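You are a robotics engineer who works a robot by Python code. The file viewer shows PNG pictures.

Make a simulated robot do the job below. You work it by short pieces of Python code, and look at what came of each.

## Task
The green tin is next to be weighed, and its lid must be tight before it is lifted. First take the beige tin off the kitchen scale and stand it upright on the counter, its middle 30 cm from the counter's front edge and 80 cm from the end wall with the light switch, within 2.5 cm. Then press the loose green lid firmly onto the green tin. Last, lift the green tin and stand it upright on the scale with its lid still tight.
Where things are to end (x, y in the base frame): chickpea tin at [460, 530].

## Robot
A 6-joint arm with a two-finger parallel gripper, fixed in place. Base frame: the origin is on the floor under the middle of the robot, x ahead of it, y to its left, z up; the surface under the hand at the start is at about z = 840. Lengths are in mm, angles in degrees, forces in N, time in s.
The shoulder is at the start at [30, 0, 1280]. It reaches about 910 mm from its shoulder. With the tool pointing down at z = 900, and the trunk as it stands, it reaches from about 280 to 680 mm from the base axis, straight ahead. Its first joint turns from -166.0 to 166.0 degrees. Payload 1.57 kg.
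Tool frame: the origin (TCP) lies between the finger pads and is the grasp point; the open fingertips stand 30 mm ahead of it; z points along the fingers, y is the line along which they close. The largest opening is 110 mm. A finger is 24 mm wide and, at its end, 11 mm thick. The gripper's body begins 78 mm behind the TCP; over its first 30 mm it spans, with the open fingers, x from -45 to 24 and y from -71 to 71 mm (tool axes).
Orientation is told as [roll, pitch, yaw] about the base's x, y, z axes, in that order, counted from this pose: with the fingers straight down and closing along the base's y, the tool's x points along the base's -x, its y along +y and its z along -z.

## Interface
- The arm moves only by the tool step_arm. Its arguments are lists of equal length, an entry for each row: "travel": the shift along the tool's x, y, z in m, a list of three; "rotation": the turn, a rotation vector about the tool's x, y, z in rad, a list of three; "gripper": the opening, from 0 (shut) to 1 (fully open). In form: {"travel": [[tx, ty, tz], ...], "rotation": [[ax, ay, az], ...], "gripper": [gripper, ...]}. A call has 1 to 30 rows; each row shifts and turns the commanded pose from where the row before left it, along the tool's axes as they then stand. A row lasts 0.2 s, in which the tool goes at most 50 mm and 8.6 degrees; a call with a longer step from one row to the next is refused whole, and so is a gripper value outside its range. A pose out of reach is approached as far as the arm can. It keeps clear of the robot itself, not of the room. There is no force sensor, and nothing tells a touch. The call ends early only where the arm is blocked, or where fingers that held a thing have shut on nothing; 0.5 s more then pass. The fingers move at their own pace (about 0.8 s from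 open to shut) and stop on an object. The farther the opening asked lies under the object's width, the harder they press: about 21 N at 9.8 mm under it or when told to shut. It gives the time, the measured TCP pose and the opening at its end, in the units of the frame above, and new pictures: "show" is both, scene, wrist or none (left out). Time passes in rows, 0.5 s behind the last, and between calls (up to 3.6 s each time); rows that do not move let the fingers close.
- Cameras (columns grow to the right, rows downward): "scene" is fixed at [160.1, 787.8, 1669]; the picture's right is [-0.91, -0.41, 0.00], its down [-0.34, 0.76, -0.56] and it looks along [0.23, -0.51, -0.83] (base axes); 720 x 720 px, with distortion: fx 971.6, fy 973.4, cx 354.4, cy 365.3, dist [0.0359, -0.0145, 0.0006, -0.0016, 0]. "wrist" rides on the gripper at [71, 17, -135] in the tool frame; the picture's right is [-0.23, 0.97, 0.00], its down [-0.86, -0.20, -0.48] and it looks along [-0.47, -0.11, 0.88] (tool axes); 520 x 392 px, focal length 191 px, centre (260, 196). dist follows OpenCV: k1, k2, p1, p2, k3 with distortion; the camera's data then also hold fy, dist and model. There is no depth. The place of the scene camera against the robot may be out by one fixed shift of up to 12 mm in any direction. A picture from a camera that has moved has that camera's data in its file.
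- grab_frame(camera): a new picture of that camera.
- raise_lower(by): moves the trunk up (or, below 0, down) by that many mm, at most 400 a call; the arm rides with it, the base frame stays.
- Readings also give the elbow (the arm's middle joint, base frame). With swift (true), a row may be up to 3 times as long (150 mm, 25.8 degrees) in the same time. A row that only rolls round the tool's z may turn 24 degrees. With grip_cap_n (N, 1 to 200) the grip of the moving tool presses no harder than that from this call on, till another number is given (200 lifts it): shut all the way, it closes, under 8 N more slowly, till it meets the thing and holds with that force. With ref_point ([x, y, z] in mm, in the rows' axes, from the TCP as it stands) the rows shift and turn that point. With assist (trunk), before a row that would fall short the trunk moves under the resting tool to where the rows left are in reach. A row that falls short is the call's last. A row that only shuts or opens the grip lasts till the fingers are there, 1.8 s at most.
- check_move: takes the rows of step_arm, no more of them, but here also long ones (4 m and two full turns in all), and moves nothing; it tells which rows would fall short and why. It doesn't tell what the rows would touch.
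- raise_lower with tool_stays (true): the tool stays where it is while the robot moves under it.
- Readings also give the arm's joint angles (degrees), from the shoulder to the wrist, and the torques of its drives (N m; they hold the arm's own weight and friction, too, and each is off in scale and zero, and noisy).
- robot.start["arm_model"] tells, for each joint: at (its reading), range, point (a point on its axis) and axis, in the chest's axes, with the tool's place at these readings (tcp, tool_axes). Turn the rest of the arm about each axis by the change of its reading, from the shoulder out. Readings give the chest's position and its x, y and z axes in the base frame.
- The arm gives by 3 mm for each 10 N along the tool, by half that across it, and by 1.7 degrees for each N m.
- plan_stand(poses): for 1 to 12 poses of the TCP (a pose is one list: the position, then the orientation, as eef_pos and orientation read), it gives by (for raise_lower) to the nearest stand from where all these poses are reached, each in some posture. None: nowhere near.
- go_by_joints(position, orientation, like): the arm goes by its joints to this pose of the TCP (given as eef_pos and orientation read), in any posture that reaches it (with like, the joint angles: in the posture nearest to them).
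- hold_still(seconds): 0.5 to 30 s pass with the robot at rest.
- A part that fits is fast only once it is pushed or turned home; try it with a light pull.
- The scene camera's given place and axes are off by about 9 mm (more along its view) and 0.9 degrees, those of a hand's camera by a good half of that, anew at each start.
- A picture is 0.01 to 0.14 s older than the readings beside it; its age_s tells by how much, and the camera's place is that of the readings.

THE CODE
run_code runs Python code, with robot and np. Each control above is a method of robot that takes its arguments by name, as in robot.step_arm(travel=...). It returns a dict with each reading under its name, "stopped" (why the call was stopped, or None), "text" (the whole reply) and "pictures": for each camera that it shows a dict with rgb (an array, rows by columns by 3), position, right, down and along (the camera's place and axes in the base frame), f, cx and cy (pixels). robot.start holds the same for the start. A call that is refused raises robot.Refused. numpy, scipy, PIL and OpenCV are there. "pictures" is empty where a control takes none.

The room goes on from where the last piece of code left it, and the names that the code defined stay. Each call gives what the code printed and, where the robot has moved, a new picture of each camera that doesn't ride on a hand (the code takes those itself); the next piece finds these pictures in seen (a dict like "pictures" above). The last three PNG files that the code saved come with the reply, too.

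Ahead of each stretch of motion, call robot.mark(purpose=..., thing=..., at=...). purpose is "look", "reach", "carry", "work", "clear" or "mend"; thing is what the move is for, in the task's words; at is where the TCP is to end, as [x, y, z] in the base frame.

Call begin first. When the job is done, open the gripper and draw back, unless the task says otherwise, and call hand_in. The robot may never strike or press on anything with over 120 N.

Request:
begin()

```text
The code runs in /workdir/runs/start0.
time: 0.0
eef_pos: [396.9, 344.0, 1138.5]
orientation: [0.1, 0.0, 0.0]
finger_gap: 110.2
joint angles: [-43.1, 35.1, 0.0, 91.3, -17.0, 62.8, 26.1]
joint torques: [-0.34, -18.28, -0.59, -6.78, -0.02, 0.09, 0.1]
elbow: [196.5, 153.3, 1542.5]
trunk travel left (down, up): [-273.0, 317.0]
chest position: [0.2, 0.6, 1281.1]
chest axes: [[1.0, 0.0, 0.0], [0.0, 1.0, 0.0], [0.0, 0.0, 1.0]]
at 0 s; pictures: scene
```

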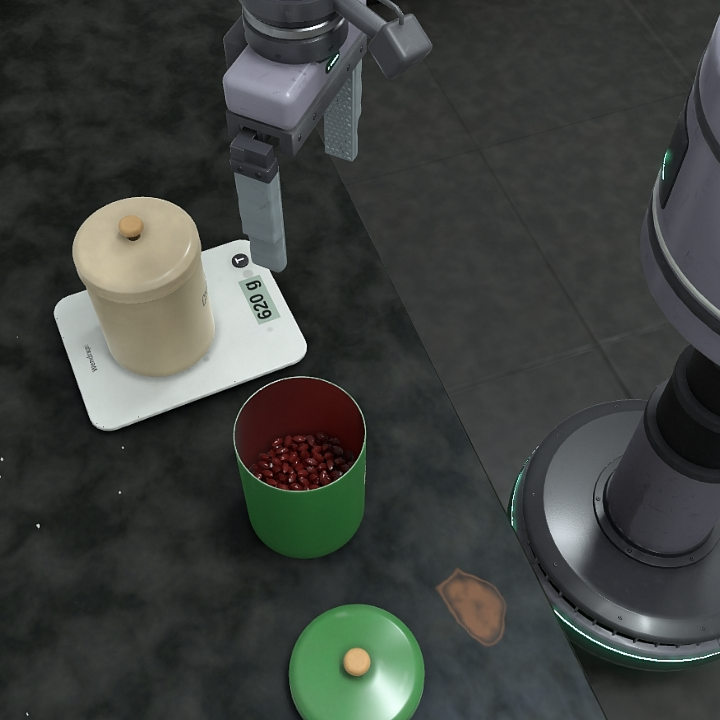

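```python
import numpy as np, cv2
from PIL import Image
s=robot.start
for k,v in s.items():
    if k!='pictures': print(k, v)
for c,p in s['pictures'].items():
    print(c,{k:v for k,v in p.items() if k!='rgb'})
w=robot.grab_frame(camera='wrist')
print(w['text'])
p=w['pictures']['wrist'];print({k:v for k,v in p.items() if k!='rgb'})
W0=p
Image.fromarray(p['rgb']).resize((1560,1176),Image.LANCZOS).save('w0.png')
S0=robot.grab_frame(camera='scene')['pictures']['scene']
Image.fromarray(S0['rgb']).resize((1440,1440),Image.LANCZOS).save('s0.png')
```

```text
stopped None
text time: 0.0
eef_pos: [396.9, 344.0, 1138.5]
orientation: [0.1, 0.0, 0.0]
finger_gap: 110.2
joint angles: [-43.1, 35.1, 0.0, 91.3, -17.0, 62.8, 26.1]
joint torques: [-0.34, -18.28, -0.59, -6.78, -0.02, 0.09, 0.1]
elbow: [196.5, 153.3, 1542.5]
trunk travel left (down, up): [-273.0, 317.0]
chest position: [0.2, 0.6, 1281.1]
chest axes: [[1.0, 0.0, 0.0], [0.0, 1.0, 0.0], [0.0, 0.0, 1.0]]
time 0.0
eef_pos [396.9, 344.0, 1138.5]
orientation [0.1, 0.0, 0.0]
finger_gap 110.2
joint angles [-43.1, 35.1, 0.0, 91.3, -17.0, 62.8, 26.1]
joint torques [-0.34, -18.28, -0.59, -6.78, -0.02, 0.09, 0.1]
elbow [196.5, 153.3, 1542.5]
trunk travel left (down, up) [-273.0, 317.0]
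chest position [0.2, 0.6, 1281.1]
chest axes [[1.0, 0.0, 0.0], [0.0, 1.0, 0.0], [0.0, 0.0, 1.0]]
arm_model {'at': [-43.08, 35.06, 0.0, 91.28, -16.98, 62.83, 26.09], 'range': [[-164.0, 164.0], [-84.0, 118.0], [0.0, 0.0], [2.0, 147.0], [-164.0, 164.0], [-164.0, 164.0], [-172.0, 172.0]], 'point': [[30.0, 0.0, -161.9], [30.0, 0.0, 0.0], [73.2, 40.4, 84.3], [195.8, 155.0, 260.0], [271.3, 225.6, 229.3], [398.0, 344.1, 101.7], [398.0, 344.1, 31.7]], 'axis': [[0.0, 0.0, -1.0], [-0.683, 0.7305, 0.0], [0.0, 0.0, 0.0], [-0.683, 0.7305, 0.0], [0.5884, 0.5501, -0.5926], [-0.3808, 0.7777, -0.5001], [0.0, 0.0001, -1.0]], 'slides': [False, False, False, False, False, False, False], 'tcp': [398.0, 344.1, -141.3], 'tool_axes': [[-1.0, 0.0, 0.0], [0.0, 1.0, 0.0001], [0.0, 0.0001, -1.0]]}
scene {'position': array([ 160.1,  787.8, 1669. ]), 'right': array([-0.9107, -0.413 ,  0.    ]), 'down': array([-0.3429,  0.7563, -0.5572]), 'along': array([ 0.2301, -0.5074, -0.8304]), 'f': 971.6, 'cx': 354.4, 'cy': 365.3, 'fy': 973.4, 'dist': array([ 0.0359, -0.0145,  0.0006, -0.0016,  0.    ]), 'model': 'radial', 'age_s': 0.12}
wrist {'position': array([ 327.2,  362.3, 1274.4]), 'right': array([0.2277, 0.9737, 0.0011]), 'down': array([ 0.8559, -0.2007,  0.4766]), 'along': array([ 0.4643, -0.1076, -0.8791]), 'f': 190.7, 'cx': 260.0, 'cy': 196.0, 'age_s': 0.103}
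taken
{'position': array([ 327.2,  362.3, 1274.4]), 'right': array([0.2277, 0.9737, 0.0011]), 'down': array([ 0.8559, -0.2007,  0.4766]), 'along': array([ 0.4643, -0.1076, -0.8791]), 'f': 190.7, 'cx': 260.0, 'cy': 196.0, 'age_s': 0.103}
at 0 s; pictures: w0.png, s0.png
```

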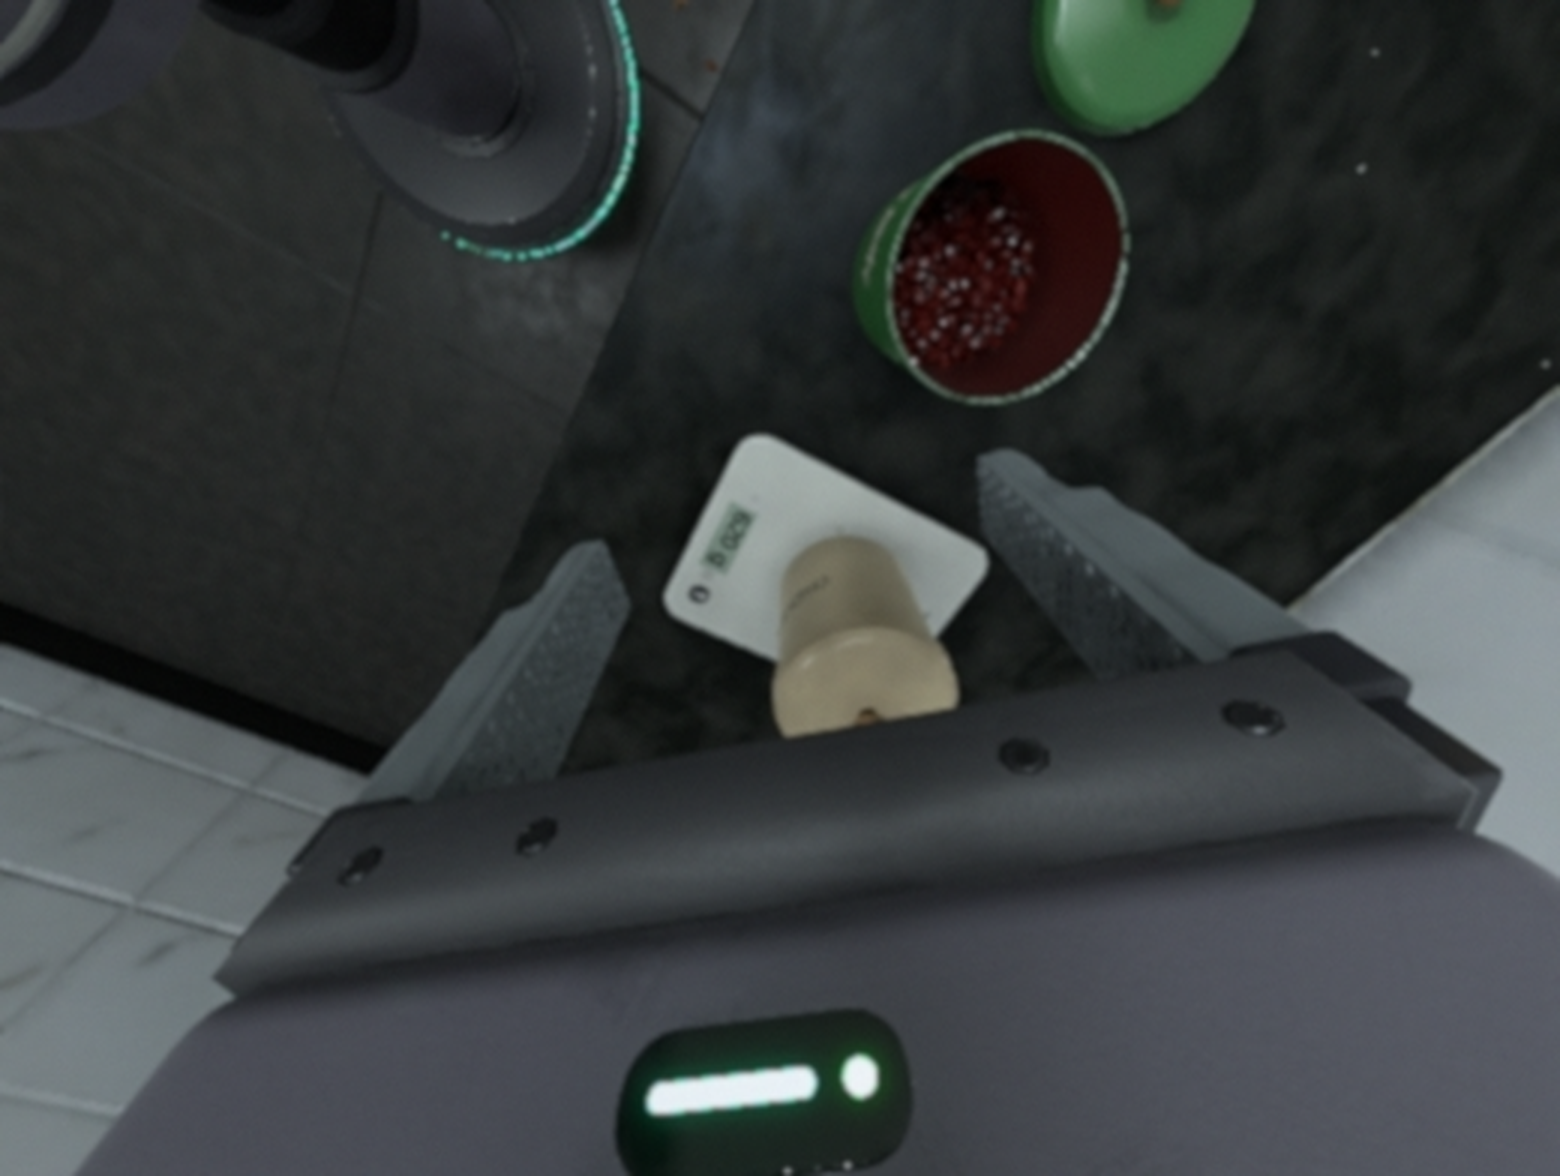

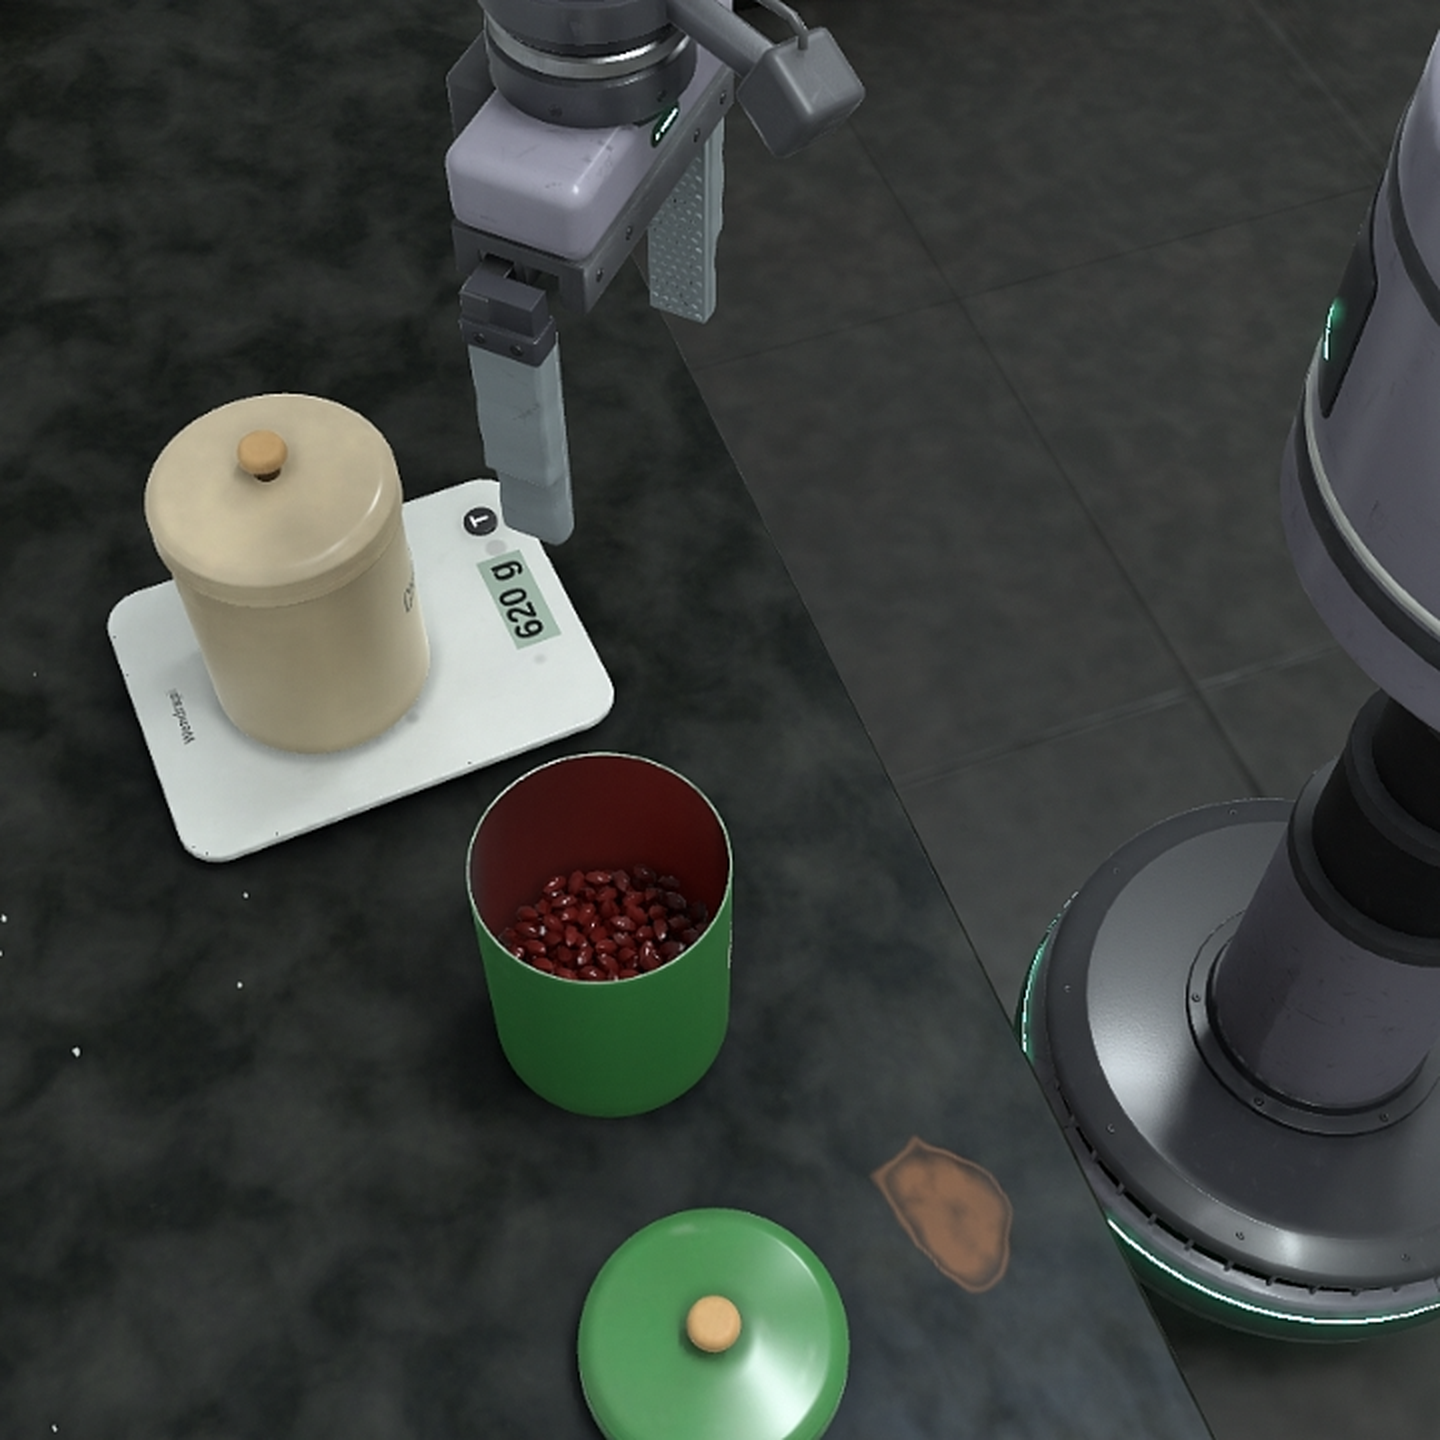

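```python
from scipy.spatial.transform import Rotation as Rot
from scipy.optimize import least_squares
def camR(p): return np.array([p['right'],p['down'],p['along']],float)
def Kof(p): return np.array([[p['f'],0,p['cx']],[0,p.get('fy',p['f']),p['cy']],[0,0,1.]])
def proj(p,X):
    X=np.atleast_2d(np.array(X,float)); c=(X-p['position'])@camR(p).T
    x=c[:,0]/c[:,2];y=c[:,1]/c[:,2]
    d=p.get('dist')
    if d is not None:
        r2=x*x+y*y; k=1+d[0]*r2+d[1]*r2*r2+d[4]*r2**3
        x,y=x*k+2*d[2]*x*y+d[3]*(r2+2*x*x), y*k+d[2]*(r2+2*y*y)+2*d[3]*x*y
    return np.c_[p['f']*x+p['cx'],p.get('fy',p['f'])*y+p['cy']]
def ray(p,uv):
    uv=np.atleast_2d(np.array(uv,float))
    d=p.get('dist')
    n=cv2.undistortPoints(uv.reshape(-1,1,2),Kof(p),np.array(d) if d is not None else None).reshape(-1,2)
    r=np.c_[n,np.ones(len(n))]@camR(p)
    return r/np.linalg.norm(r,axis=1,keepdims=True)
def onz(p,uv,z):
    r=ray(p,uv); t=(z-p['position'][2])/r[:,2]
    return p['position']+r*t[:,None]
def tri(obs):
    A=np.zeros((3,3));b=np.zeros(3)
    for p,uv in obs:
        r=ray(p,uv)[0];M=np.eye(3)-np.outer(r,r);A+=M;b+=M@p['position']
    X=np.linalg.solve(A,b)
    return X,[float(np.linalg.norm(np.cross(X-p['position'],ray(p,uv)[0]))) for p,uv in obs]
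def crop(p,box,sc,name,gain=1.0,pts=None):
    im=Image.fromarray(p['rgb']).crop(box).resize(((box[2]-box[0])*sc,(box[3]-box[1])*sc),Image.BICUBIC)
    a=np.array(im)
    if gain!=1: a=(255*(a/255.)**(1/gain)).astype(np.uint8)
    a=np.ascontiguousarray(a)
    if pts is not None:
        for u,v in pts:
            cv2.circle(a,(int(round((u-box[0]+.5)*sc-.5)),int(round((v-box[1]+.5)*sc-.5))),1,(255,0,255),-1)
    Image.fromarray(a).save(name)
np.set_printoptions(precision=1,suppress=True,linewidth=150)
print('edge scene',onz(S0,[(332,160),(440,385),(606,719)],840))
print('edge wrist',onz(W0,[(750/3,10/3),(640/3,260/3),(510/3,570/3)],840))
print('back wall', onz(W0,[(1559/3,390/3),(1295/3,605/3)],840))
print('scale scene',onz(S0,[(52,304),(97,436),(311,356),(247,236)],860))
print('scale wrist',onz(W0,[(750/3,420/3),(655/3,608/3),(1000/3,555/3)],860))
print('green rim',tri([(S0,(300,434)),(W0,(1010/3,270/3))]))
print('green knob',tri([(S0,(357,662)),(W0,(1165/3,0))]))
print('beige knob',tri([(S0,(131,227)),(W0,(868/3,722/3))]))
print('target',proj(S0,[(460,530,840),(460,530,980)]),proj(W0,[(460,530,840)]))
print('fingertips',proj(S0,[(396.9,344+55+5,1108.5),(396.9,344-55-5,1108.5)]),proj(W0,[(396.9,344+55+5,1108.5),(396.9,344-55-5,1108.5)])*3)
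crop(S0,(40,180,320,450),5,'a.png',1.3)
crop(S0,(200,360,450,720),4,'b.png',1.3)
```

```text
edge scene [[535.9  23.7 840. ]
 [300.9 267.3 840. ]
 [ 56.9 513.9 840. ]]
edge wrist [[195.6 376.4 840. ]
 [296.2 275.3 840. ]
 [487.4  90.  840. ]]
back wall [[526.4 898.8 840. ]
 [676.5 745.9 840. ]]
scale scene [[702.9 353.6 860. ]
 [574.1 468.4 860. ]
 [428.8 301.3 860. ]
 [562.3 186.6 860. ]]
scale wrist [[408.9 321.7 860. ]
 [540.7 205.  860. ]
 [557.  489.6 860. ]]
green rim (array([ 351.2,  457.4, 1004.1]), [5.264732398660462, 5.264732398660431])
green knob (array([255.1, 571.6, 894.9]), [0.6237653543525891, 0.6237653543526436])
beige knob (array([ 558.2,  357.8, 1036.4]), [10.721184175230373, 10.721184175230453])
target [[171.4 545.8]
 [144.  474.2]] [[346.5 139.1]]
fingertips [[276.6 284.7]
 [344.8 177. ]] [[965.4 496.5]
 [594.4 576.7]]
at 0 s; pictures: a.png, b.png
```

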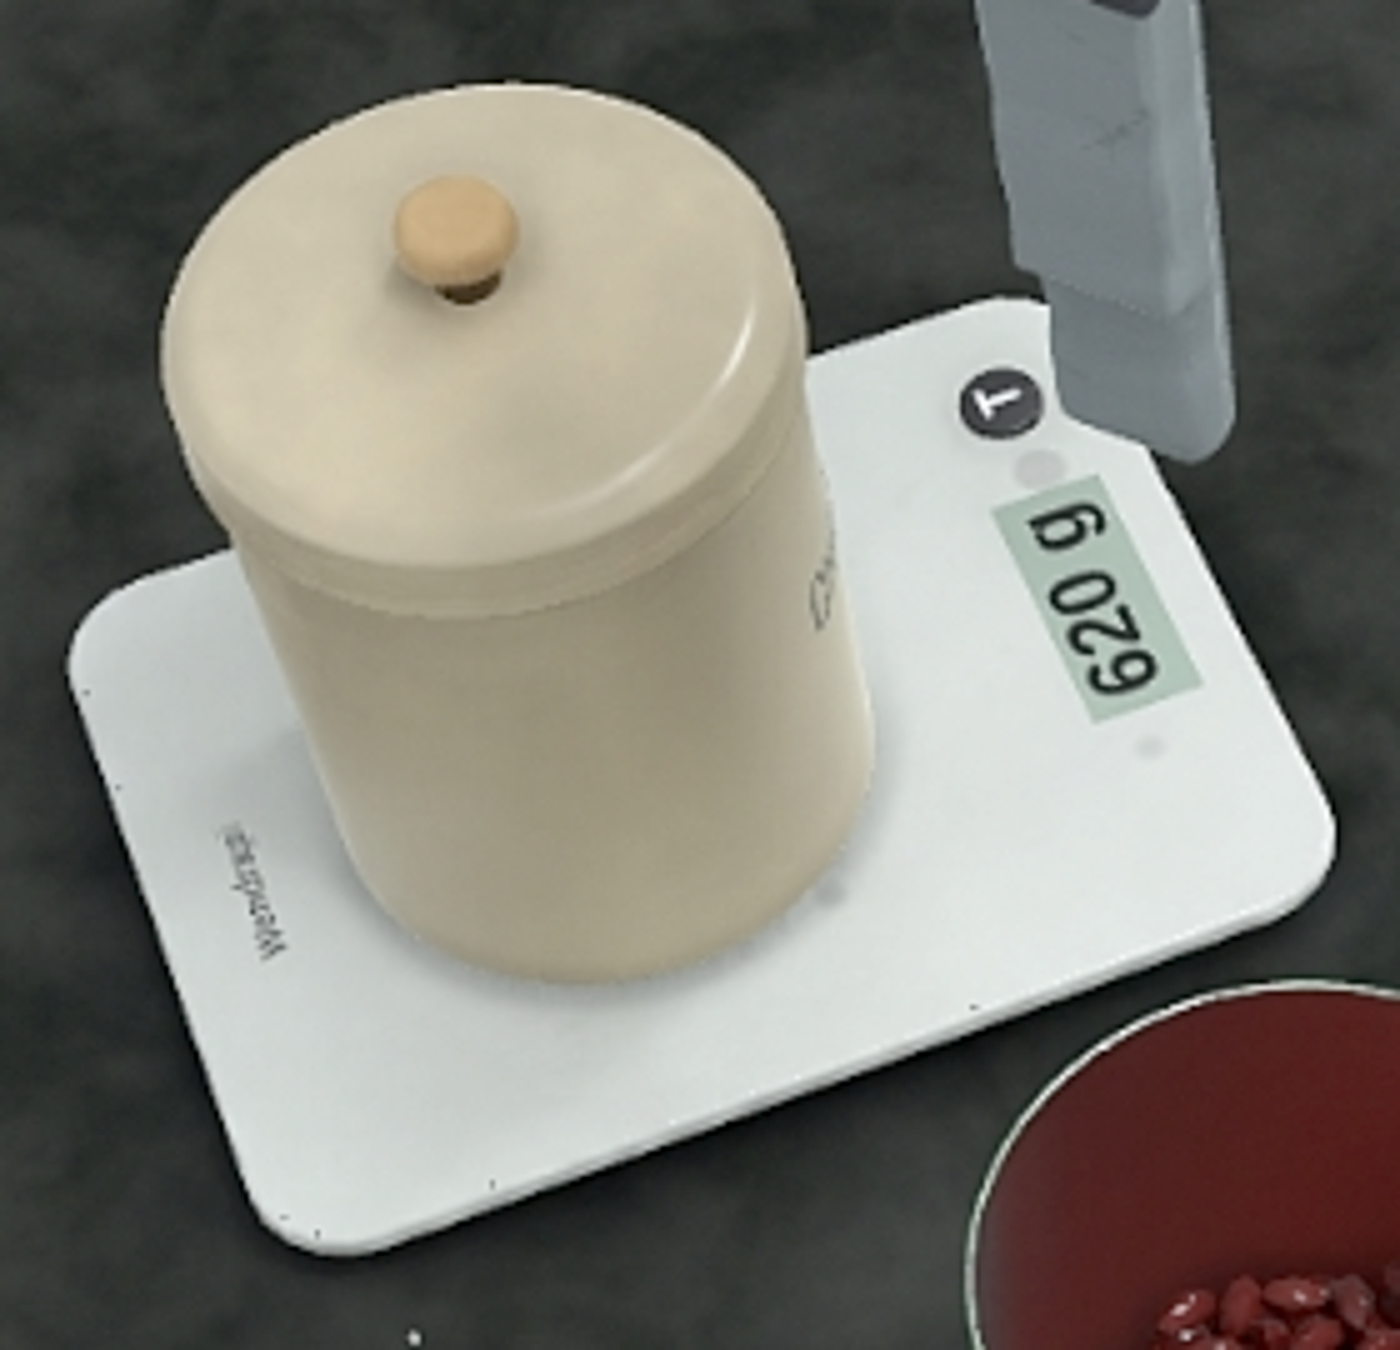

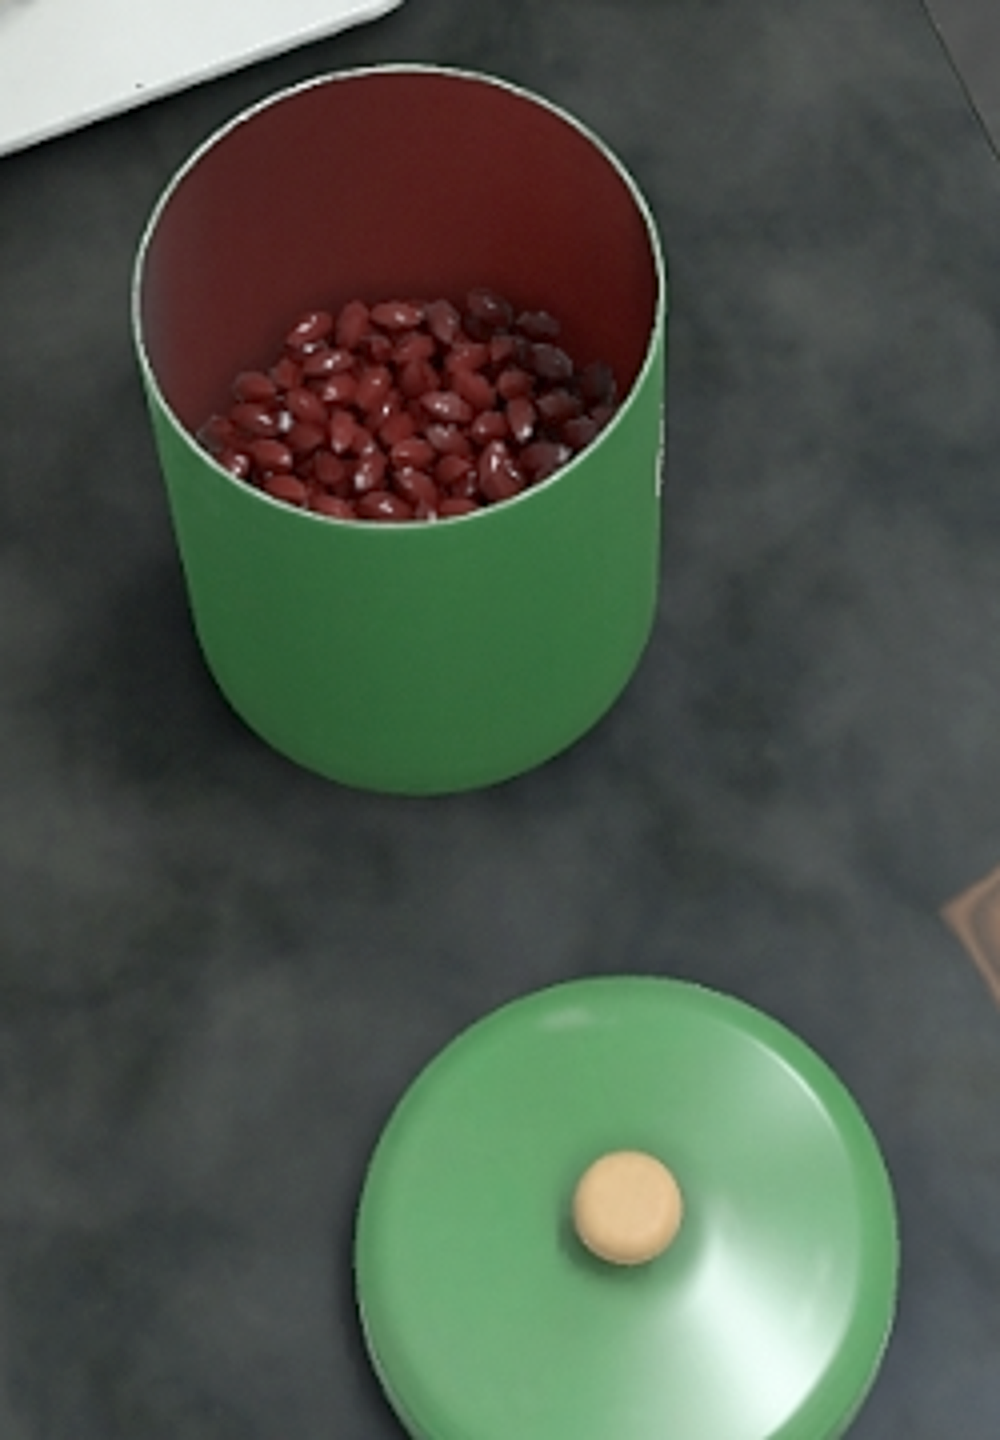

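```python
from scipy.ndimage import map_coordinates, gaussian_filter
def samp(img,uv): return map_coordinates(img,[uv[...,1],uv[...,0]],order=3,mode='nearest')
def circ(c,r,z,n=72,a=None):
    a=np.linspace(0,2*np.pi,n,endpoint=False) if a is None else a
    return np.c_[c[0]+r*np.cos(a),c[1]+r*np.sin(a),np.full(len(a),z)]
def ridge(p,uv,w=4):
    img=p['rgb'].astype(float).min(2)
    t=np.roll(uv,-1,0)-np.roll(uv,1,0);n=np.c_[t[:,1],-t[:,0]];n/=np.linalg.norm(n,axis=1,keepdims=True)
    s=np.arange(-w,w+.01,.1)
    P=uv[:,None]+s[None,:,None]*n[:,None]
    v=samp(gaussian_filter(img,.6),P);i=v.argmax(1)
    return P[np.arange(len(uv)),i],v.max(1)-np.median(v,1)
def ell(pts,n=72):
    (cx,cy),(a,b),an=cv2.fitEllipse(np.array(pts,np.float32));t=np.linspace(0,2*np.pi,n,endpoint=False);an=np.radians(an)
    return np.c_[cx+a/2*np.cos(t)*np.cos(an)-b/2*np.sin(t)*np.sin(an),cy+a/2*np.cos(t)*np.sin(an)+b/2*np.sin(t)*np.cos(an)]
rs,_=ridge(S0,ell(np.array([(135,300),(400,68),(662,290),(390,524),(200,157),(600,152),(590,450),(200,455)])/4+[200,360]))
rw,_=ridge(W0,ell(np.array([(1030,133),(1127,240),(1080,355),(985,401),(910,360),(890,285),(920,195),(1095,160)])/3),3)
for p,r in((S0,rs),(W0,rw)):
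    for z in (980,990,1000,1010):
        P=onz(p,r,z);f=least_squares(lambda q:np.hypot(P[:,0]-q[0],P[:,1]-q[1])-q[2],[350,450,50]);print(z,f.x,np.std(f.fun).round(2))
for z in(835,840,845):
    P=onz(S0,np.array([(205,650),(250,728),(320,778),(420,797),(520,773),(600,718),(648,640)])/4+[200,360]-.4,z)
    f=least_squares(lambda q:np.hypot(P[:,0]-q[0],P[:,1]-q[1])-q[2],[350,450,50]);print('gbase',z,f.x)
for z in(850,860,870):
    P=onz(S0,np.array([(356,1260),(420,1075),(630,975),(830,1075),(899,1260)])/4+[200,360]-.4,z)
    f=least_squares(lambda q:np.hypot(P[:,0]-q[0],P[:,1]-q[1])-q[2],[250,570,50]);print('glid',z,f.x)
    P=onz(S0,np.array([(370,880),(450,950),(590,985),(740,945),(840,855),(870,790)])/5+[40,180]-.4,z)
    f=least_squares(lambda q:np.hypot(P[:,0]-q[0],P[:,1]-q[1])-q[2],[550,350,50]);print('bbase',z,f.x)
for z in(990,1000,1010,1020):
    P=onz(S0,np.array([(162,360),(240,185),(510,82),(720,150),(795,280),(440,570),(700,475),(230,490)])/5+[40,180]-.4,z)
    f=least_squares(lambda q:np.hypot(P[:,0]-q[0],P[:,1]-q[1])-q[2],[550,350,50]);print('blid',z,f.x)
T0=np.array(s['eef_pos'])
fc=[T0+[dx,sy*(55.1+dy),-30] for sy in(1,-1) for dx in(-12,12) for dy in(0,11)]
crop(W0,(140,130,400,290),6,'a.png',1.4,proj(W0,fc))
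crop(S0,(210,30,400,300),5,'b.png',1.3,proj(S0,fc))
```

```text
980 [365.1 444.6  53.6] 0.14
990 [362.1 449.6  52.9] 0.14
1000 [359.1 454.5  52.1] 0.14
1010 [356.2 459.5  51.3] 0.14
980 [350.8 461.1  52.5] 0.2
990 [350.  457.7  50.8] 0.19
1000 [349.2 454.4  49. ] 0.18
1010 [348.4 451.   47.2] 0.18
gbase 835 [367.7 440.4  54.3]
gbase 840 [366.4 442.5  53.9]
gbase 845 [365.2 444.5  53.6]
glid 850 [259.1 565.4  56.6]
bbase 850 [585.3 332.6  54. ]
glid 860 [257.9 568.2  55.9]
bbase 860 [580.1 338.2  53.4]
glid 870 [256.7 570.9  55.2]
bbase 870 [574.9 343.7  52.7]
blid 990 [586.5 332.7  57.7]
blid 1000 [580.2 339.4  56.8]
blid 1010 [573.9 346.1  56. ]
blid 1020 [567.6 352.8  55.1]
at 0 s; pictures: a.png, b.png
```

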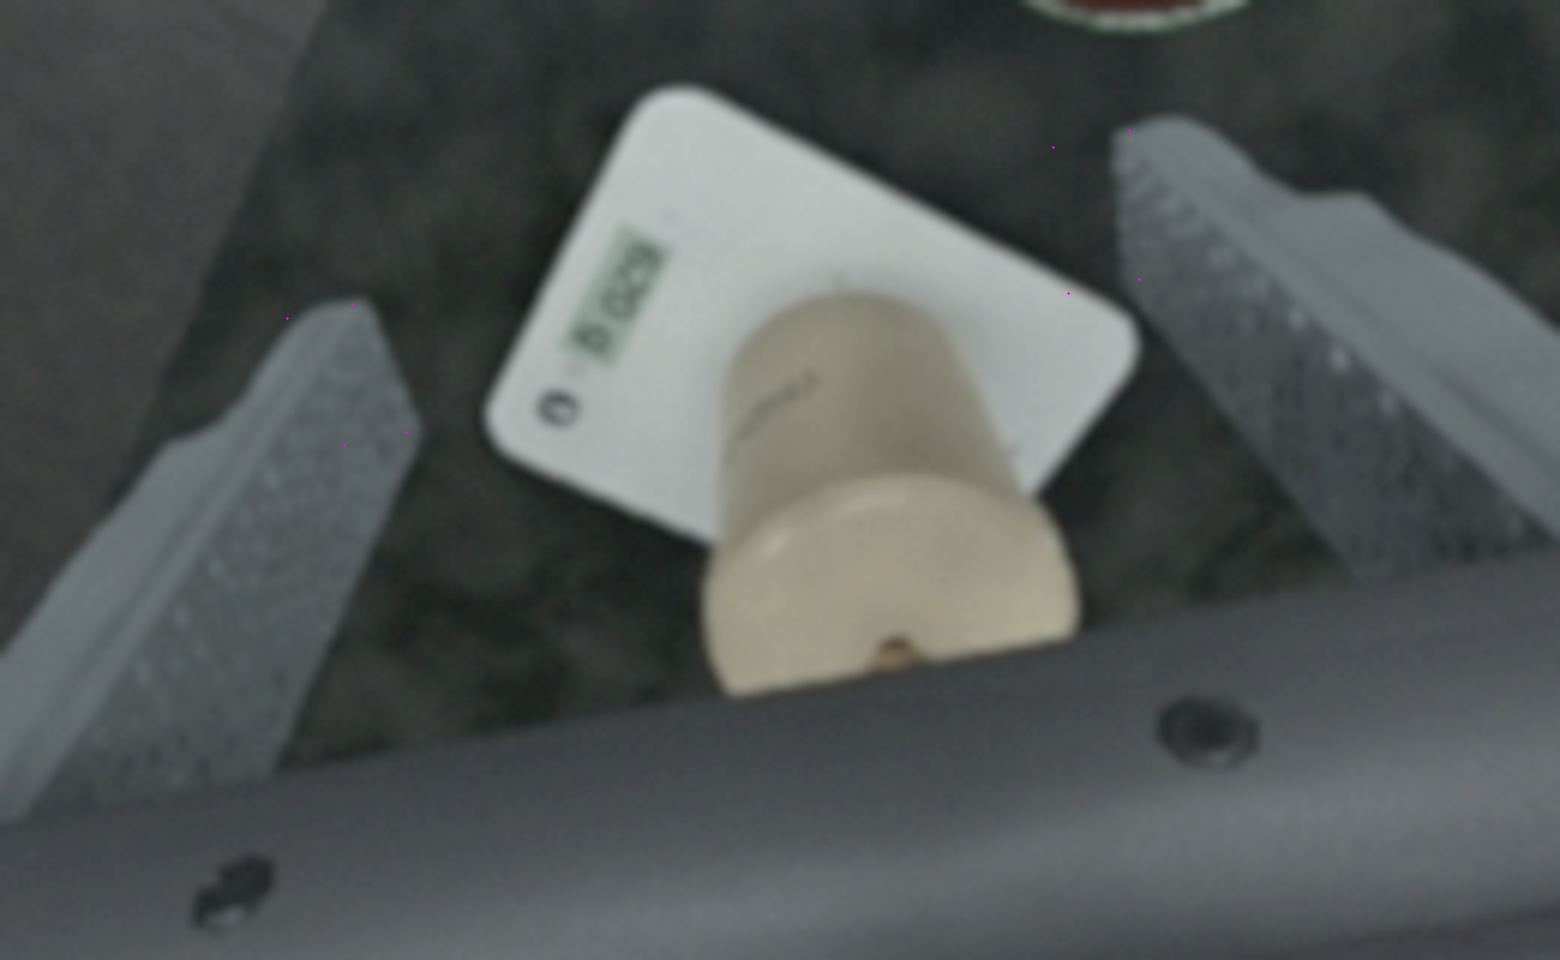

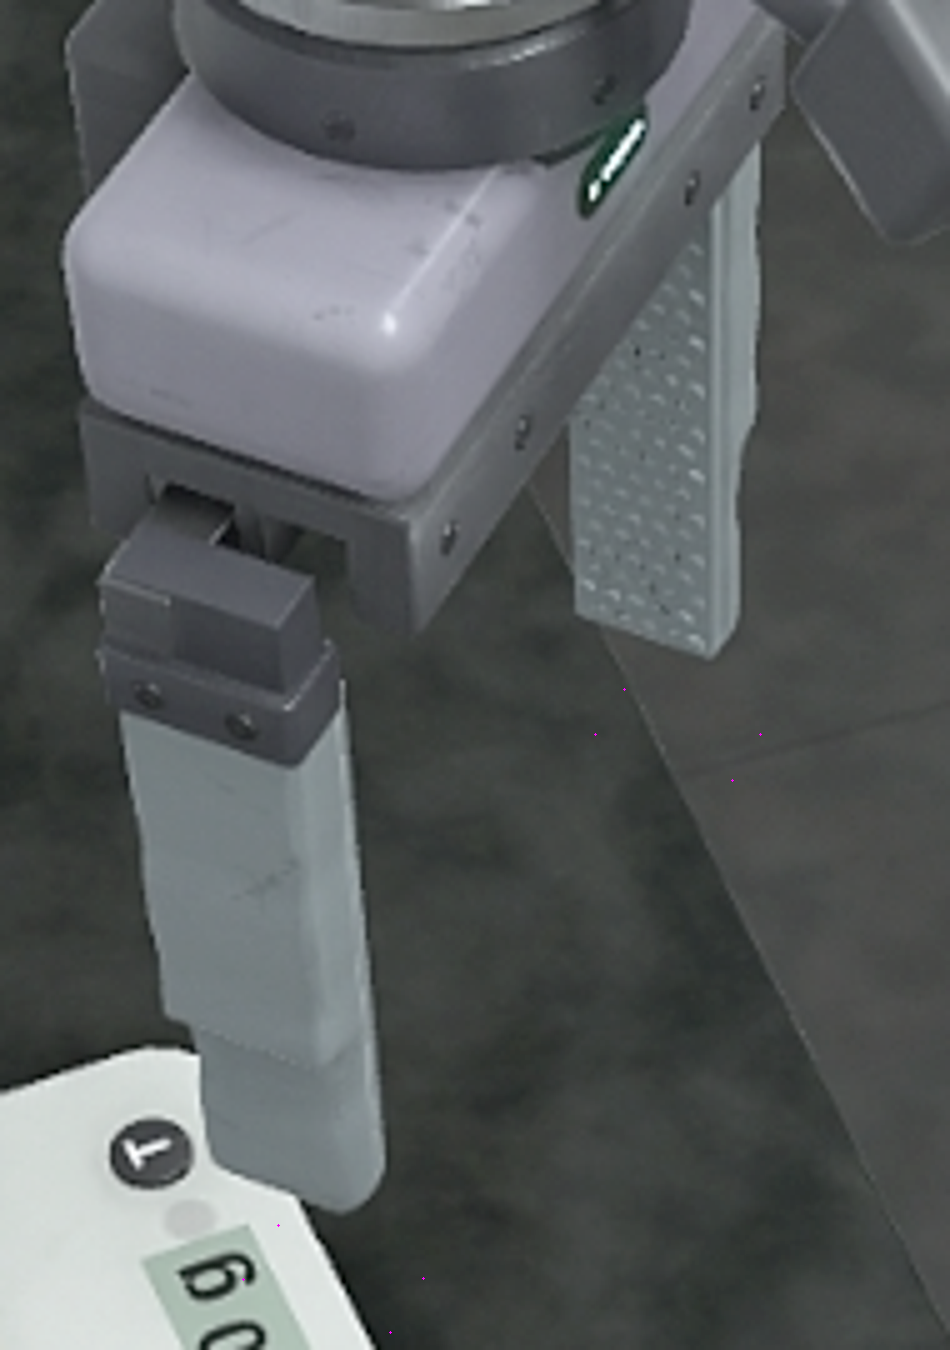

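```python
print(robot.plan_stand(poses=[[565,355,1040,0,0,0],[565,355,1120,0,0,0],[460,530,1015,0,0,0],[460,530,1110,0,0,0],[255,575,890,0,0,0],[352,458,1020,0,0,0],[352,458,1120,0,0,0]])['text'])
RD=np.diag([-1.,1,-1])
wp=np.array([T0,[565,355,1120],[565,355,1035],[565,355,1090],[460,530,1090],[460,530,1010],[460,530,1110],[255,575,1050],[255,575,885],[255,575,1080],[352,458,1080],[352,458,1000]])
d=np.diff(wp,axis=0)@RD/1000
print(robot.check_move(travel=d.tolist(),rotation=[[0,0,0]]*len(d),gripper=[.5]*len(d))['text'])
```

```text
by: None
would fall short: row 4, 5, 6, 7 (row 4: the arm is stretched; short by 61.0 mm and 0.0 degrees; another posture of the arm reaches the last pose; with assist the robot looks for a place from which the rows are in reach)
at 0 s; pictures: scene
```

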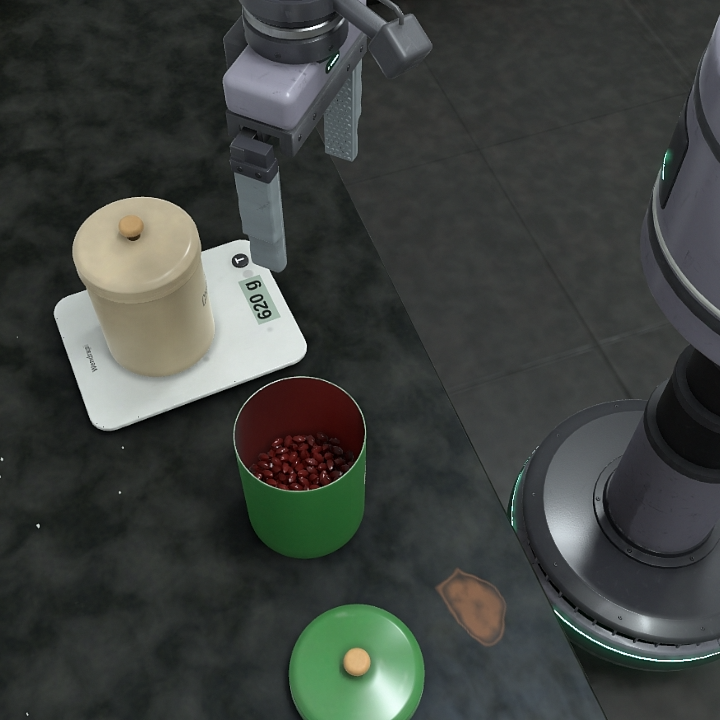

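```python
from scipy.spatial.transform import Slerp
def Rof(o): return Rot.from_euler('xyz',o,degrees=True).as_matrix()@RD
cmd={'p':T0.copy(),'R':Rof([0,0,0]),'g':1.0}
def rows_from(poses,p=None,R=None):
    p=cmd['p'] if p is None else p;R=cmd['R'] if R is None else R
    tr=[];ro=[]
    for q,Q in poses:
        tr.append((R.T@(np.array(q,float)-p)/1000).tolist());ro.append(Rot.from_matrix(R.T@Q).as_rotvec().tolist());p,R=np.array(q,float),Q
    return tr,ro
def check(poses):
    tr,ro=rows_from([(q,Rof(o)) for q,o in poses]);return robot.check_move(travel=tr,rotation=ro,gripper=[cmd['g']]*len(tr))['text']
def plan(wps,o=None,step=30,blend=25,n=None,rspan=(0,1)):
    P=[cmd['p']]+[np.array(w,float) for w in wps];pts=[P[0]]
    for i in range(1,len(P)-1):
        a,b,c=P[i-1],P[i],P[i+1];la=np.linalg.norm(a-b);lc=np.linalg.norm(c-b);r=min(blend,la/2,lc/2)
        A=b+(a-b)/la*r;C=b+(c-b)/lc*r
        pts+=[(1-t)**2*A+2*t*(1-t)*b+t*t*C for t in np.linspace(0,1,12)]
    pts=np.array(pts+[P[-1]]);L=np.r_[0,np.cumsum(np.linalg.norm(np.diff(pts,axis=0),axis=1))]
    R1=cmd['R'] if o is None else Rof(o);ang=np.degrees(Rot.from_matrix(cmd['R'].T@R1).magnitude())
    n=n or int(max(2,np.ceil(1.5*L[-1]/step),np.ceil(1.5*ang/7.5/(rspan[1]-rspan[0]))))
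    t=np.arange(1,n+1)/n;u=3*t*t-2*t**3
    sl=Slerp([0,1],Rot.from_matrix([cmd['R'],R1]))
    return [(np.array([np.interp(x*L[-1],L,pts[:,k]) for k in range(3)]),sl(np.clip((x-rspan[0])/(rspan[1]-rspan[0]),0,1)).as_matrix()) for x in u]
LOG=[]
def snap(r,tag=''):
    w=robot.grab_frame(camera='wrist')['pictures']['wrist'];sc=robot.grab_frame(camera='scene')['pictures']['scene']
    LOG.append(dict(W=w,S=sc,p=np.array(r['eef_pos']),o=np.array(r['orientation']),gap=r['finger_gap'],cp=cmd['p'].copy(),cR=cmd['R'].copy(),tq=np.array(r['joint torques']),q=np.array(r['joint angles']),chest=np.array(r['chest position']),tag=tag))
    return LOG[-1]
def go(wps,o=None,g=None,step=30,blend=25,n=None,gs=None,rspan=(0,1),tag='',quiet=False,**kw):
    ps=plan(wps,o,step,blend,n,rspan);tr,ro=rows_from(ps);g1=cmd['g'] if g is None else g
    gl=gs(ps) if gs else [g1]*len(ps)
    r=robot.step_arm(travel=tr,rotation=ro,gripper=[float(x) for x in gl],**kw)
    cmd.update(p=ps[-1][0],R=ps[-1][1],g=gl[-1]);snap(r,tag)
    if not quiet: print('#',len(LOG)-1,'cmd',cmd['p'],'stopped',r['stopped']);print(r['text'])
    return r
LOG.append(dict(W=W0,S=S0,p=T0,o=np.array(s['orientation']),gap=110.2,cp=T0.copy(),cR=cmd['R'].copy(),tq=np.array(s['joint torques']),q=np.array(s['joint angles']),chest=np.array(s['chest position']),tag='start'))
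def showW(i=-1,name='w.png'): Image.fromarray(LOG[i]['W']['rgb']).resize((1560,1176),Image.BICUBIC).save(name)
OB=[0,-12,45]
t=check([([552,346,1118],OB),([562,353,1040],OB),([562,353,1085],OB),([457,527,1085],OB),([457,527,1015],OB),([450,520,1110],OB),([255,575,1050],[0,0,45]),([255,575,890],[0,0,45]),([255,575,1080],[0,0,45]),([352,458,1080],[0,0,45]),([352,458,1010],[0,0,45]),([352,458,1090],[0,0,45]),([562,355,1090],[0,0,45]),([562,355,1040],[0,0,45])])
print(t)
if 'would fall short' not in t:
    robot.mark(purpose='reach',thing='beige tin',at=[552,346,1118])
    go([[552,346,1118]],OB,0.5,step=35,tag='hover beige');showW()
```

```text
every row is in reach
# 1 cmd [ 552.  346. 1118.] stopped None
time: 2.5
eef_pos: [554.5, 345.5, 1116.7]
orientation: [0.1, -11.9, 45.1]
finger_gap: 54.7
joint angles: [-32.5, 49.3, 0.0, 69.4, -12.2, 58.2, -30.2]
joint torques: [0.03, -22.55, -0.86, -6.27, 0.07, -0.14, 0.09]
elbow: [269.5, 153.3, 1477.1]
joints allow a turn about the tool's z of: [200.0, -140.0]
trunk travel left (down, up): [-273.0, 317.0]
chest position: [0.4, 0.8, 1281.1]
chest axes: [[1.0, 0.0, -0.0002], [0.0, 1.0, -0.0001], [0.0002, 0.0001, 1.0]]
at 2 s; pictures: scene, w.png
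```

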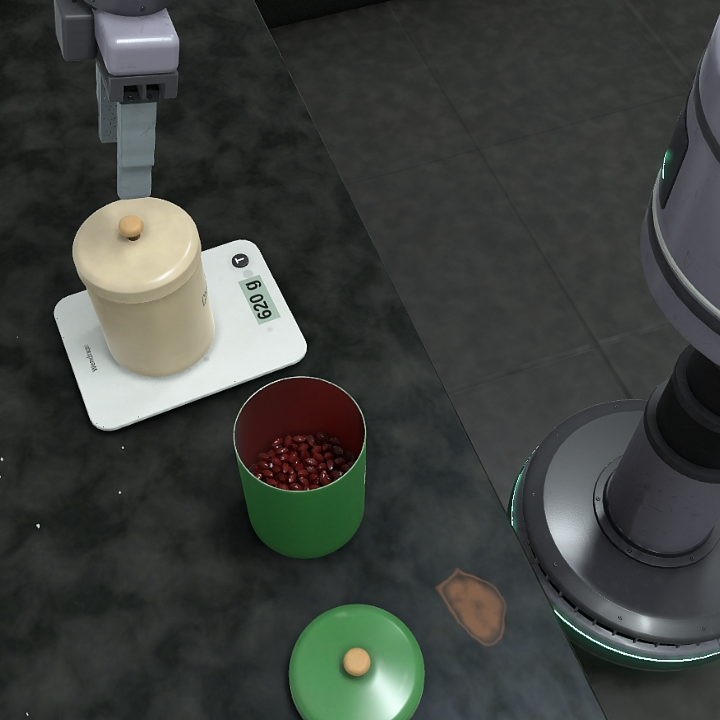

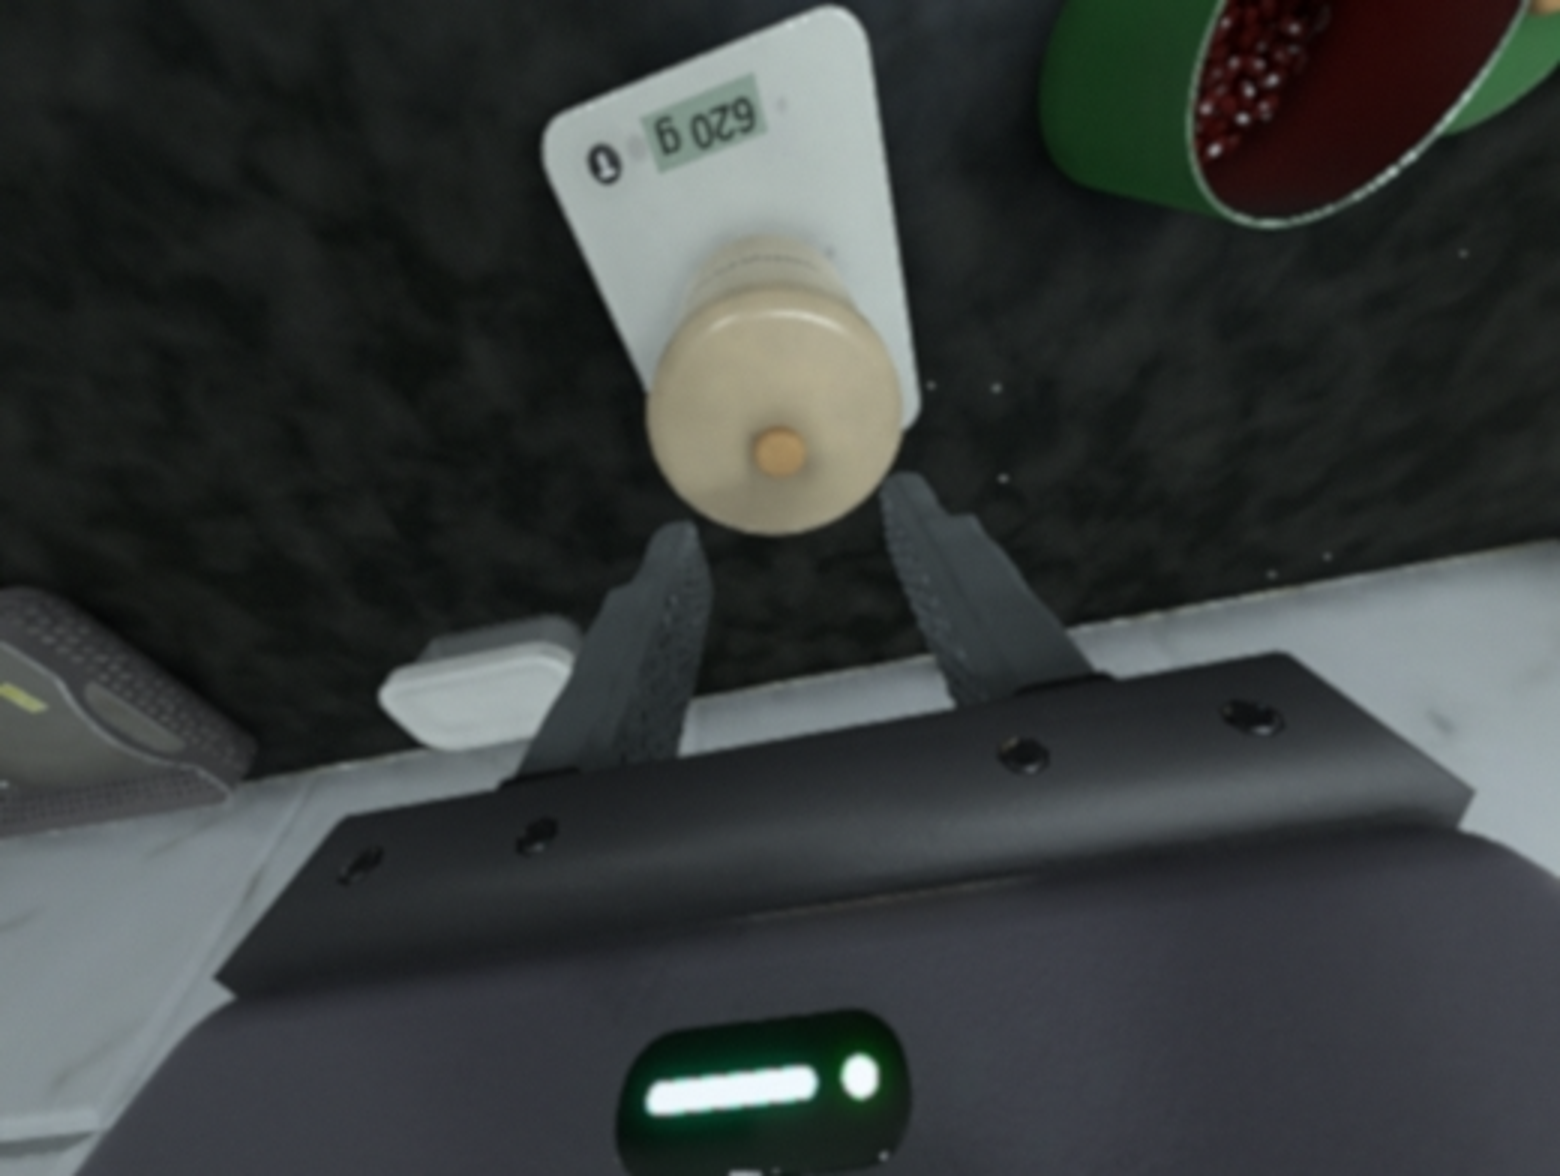

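```python
W1=LOG[1]['W'];S1=LOG[1]['S']
np.set_printoptions(precision=3)
for L in LOG:
    R=Rof(L['o']);print(R.T@(L['W']['position']-L['p']),(camR(L['W'])@R).ravel())
np.set_printoptions(precision=1)
print(onz(W0,np.array([(1375,52),(1361,168),(1545,364)])/3,840));print(onz(W1,np.array([(931,385),(996,387),(1004,478),(1463,254),(1272,574),(1327,556)])/3,840));print(onz(S0,[(123,447.5),(120,492),(38,525.5),(27,714)],840))
def avg(cam,n=6):
    ps=[robot.grab_frame(camera=cam)['pictures'][cam] for _ in range(n)]
    print(cam,np.std([p['position'] for p in ps],0),np.std([p['rgb'].astype(float) for p in ps],0).mean())
    q=dict(ps[0]);q['rgb']=np.mean([p['rgb'] for p in ps],0).round().astype(np.uint8);return q
W1=LOG[1]['W']=avg('wrist');S1=LOG[1]['S']=avg('scene')
crop(W1,(170,0,350,210),7,'a.png',1.3)
crop(S1,(40,0,220,310),5,'b.png',1.3)
```

```text
[  69.7     18.537 -135.868] [-0.228  0.974  0.001 -0.856 -0.2   -0.477 -0.464 -0.109  0.879]
[  69.989   18.654 -138.17 ] [-0.228  0.974  0.001 -0.856 -0.199 -0.478 -0.465 -0.11   0.878]
[[294.1 720.8 840. ]
 [351.  726.2 840. ]
 [504.2 881.9 840. ]]
[[533.8 477.2 840. ]
 [510.4 518.5 840. ]
 [559.7 578.8 840. ]
 [290.5 715.6 840. ]
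 [500.7 877.1 840. ]
 [462.1 901.4 840. ]]
[[554.5 461.1 840. ]
 [531.6 503.  840. ]
 [581.7 562.9 840. ]
 [492.4 706.1 840. ]]
wrist [0. 0. 0.] 2.992502713628179
scene [0. 0. 0.] 0.6626355060424485
at 2 s; pictures: a.png, b.png
```

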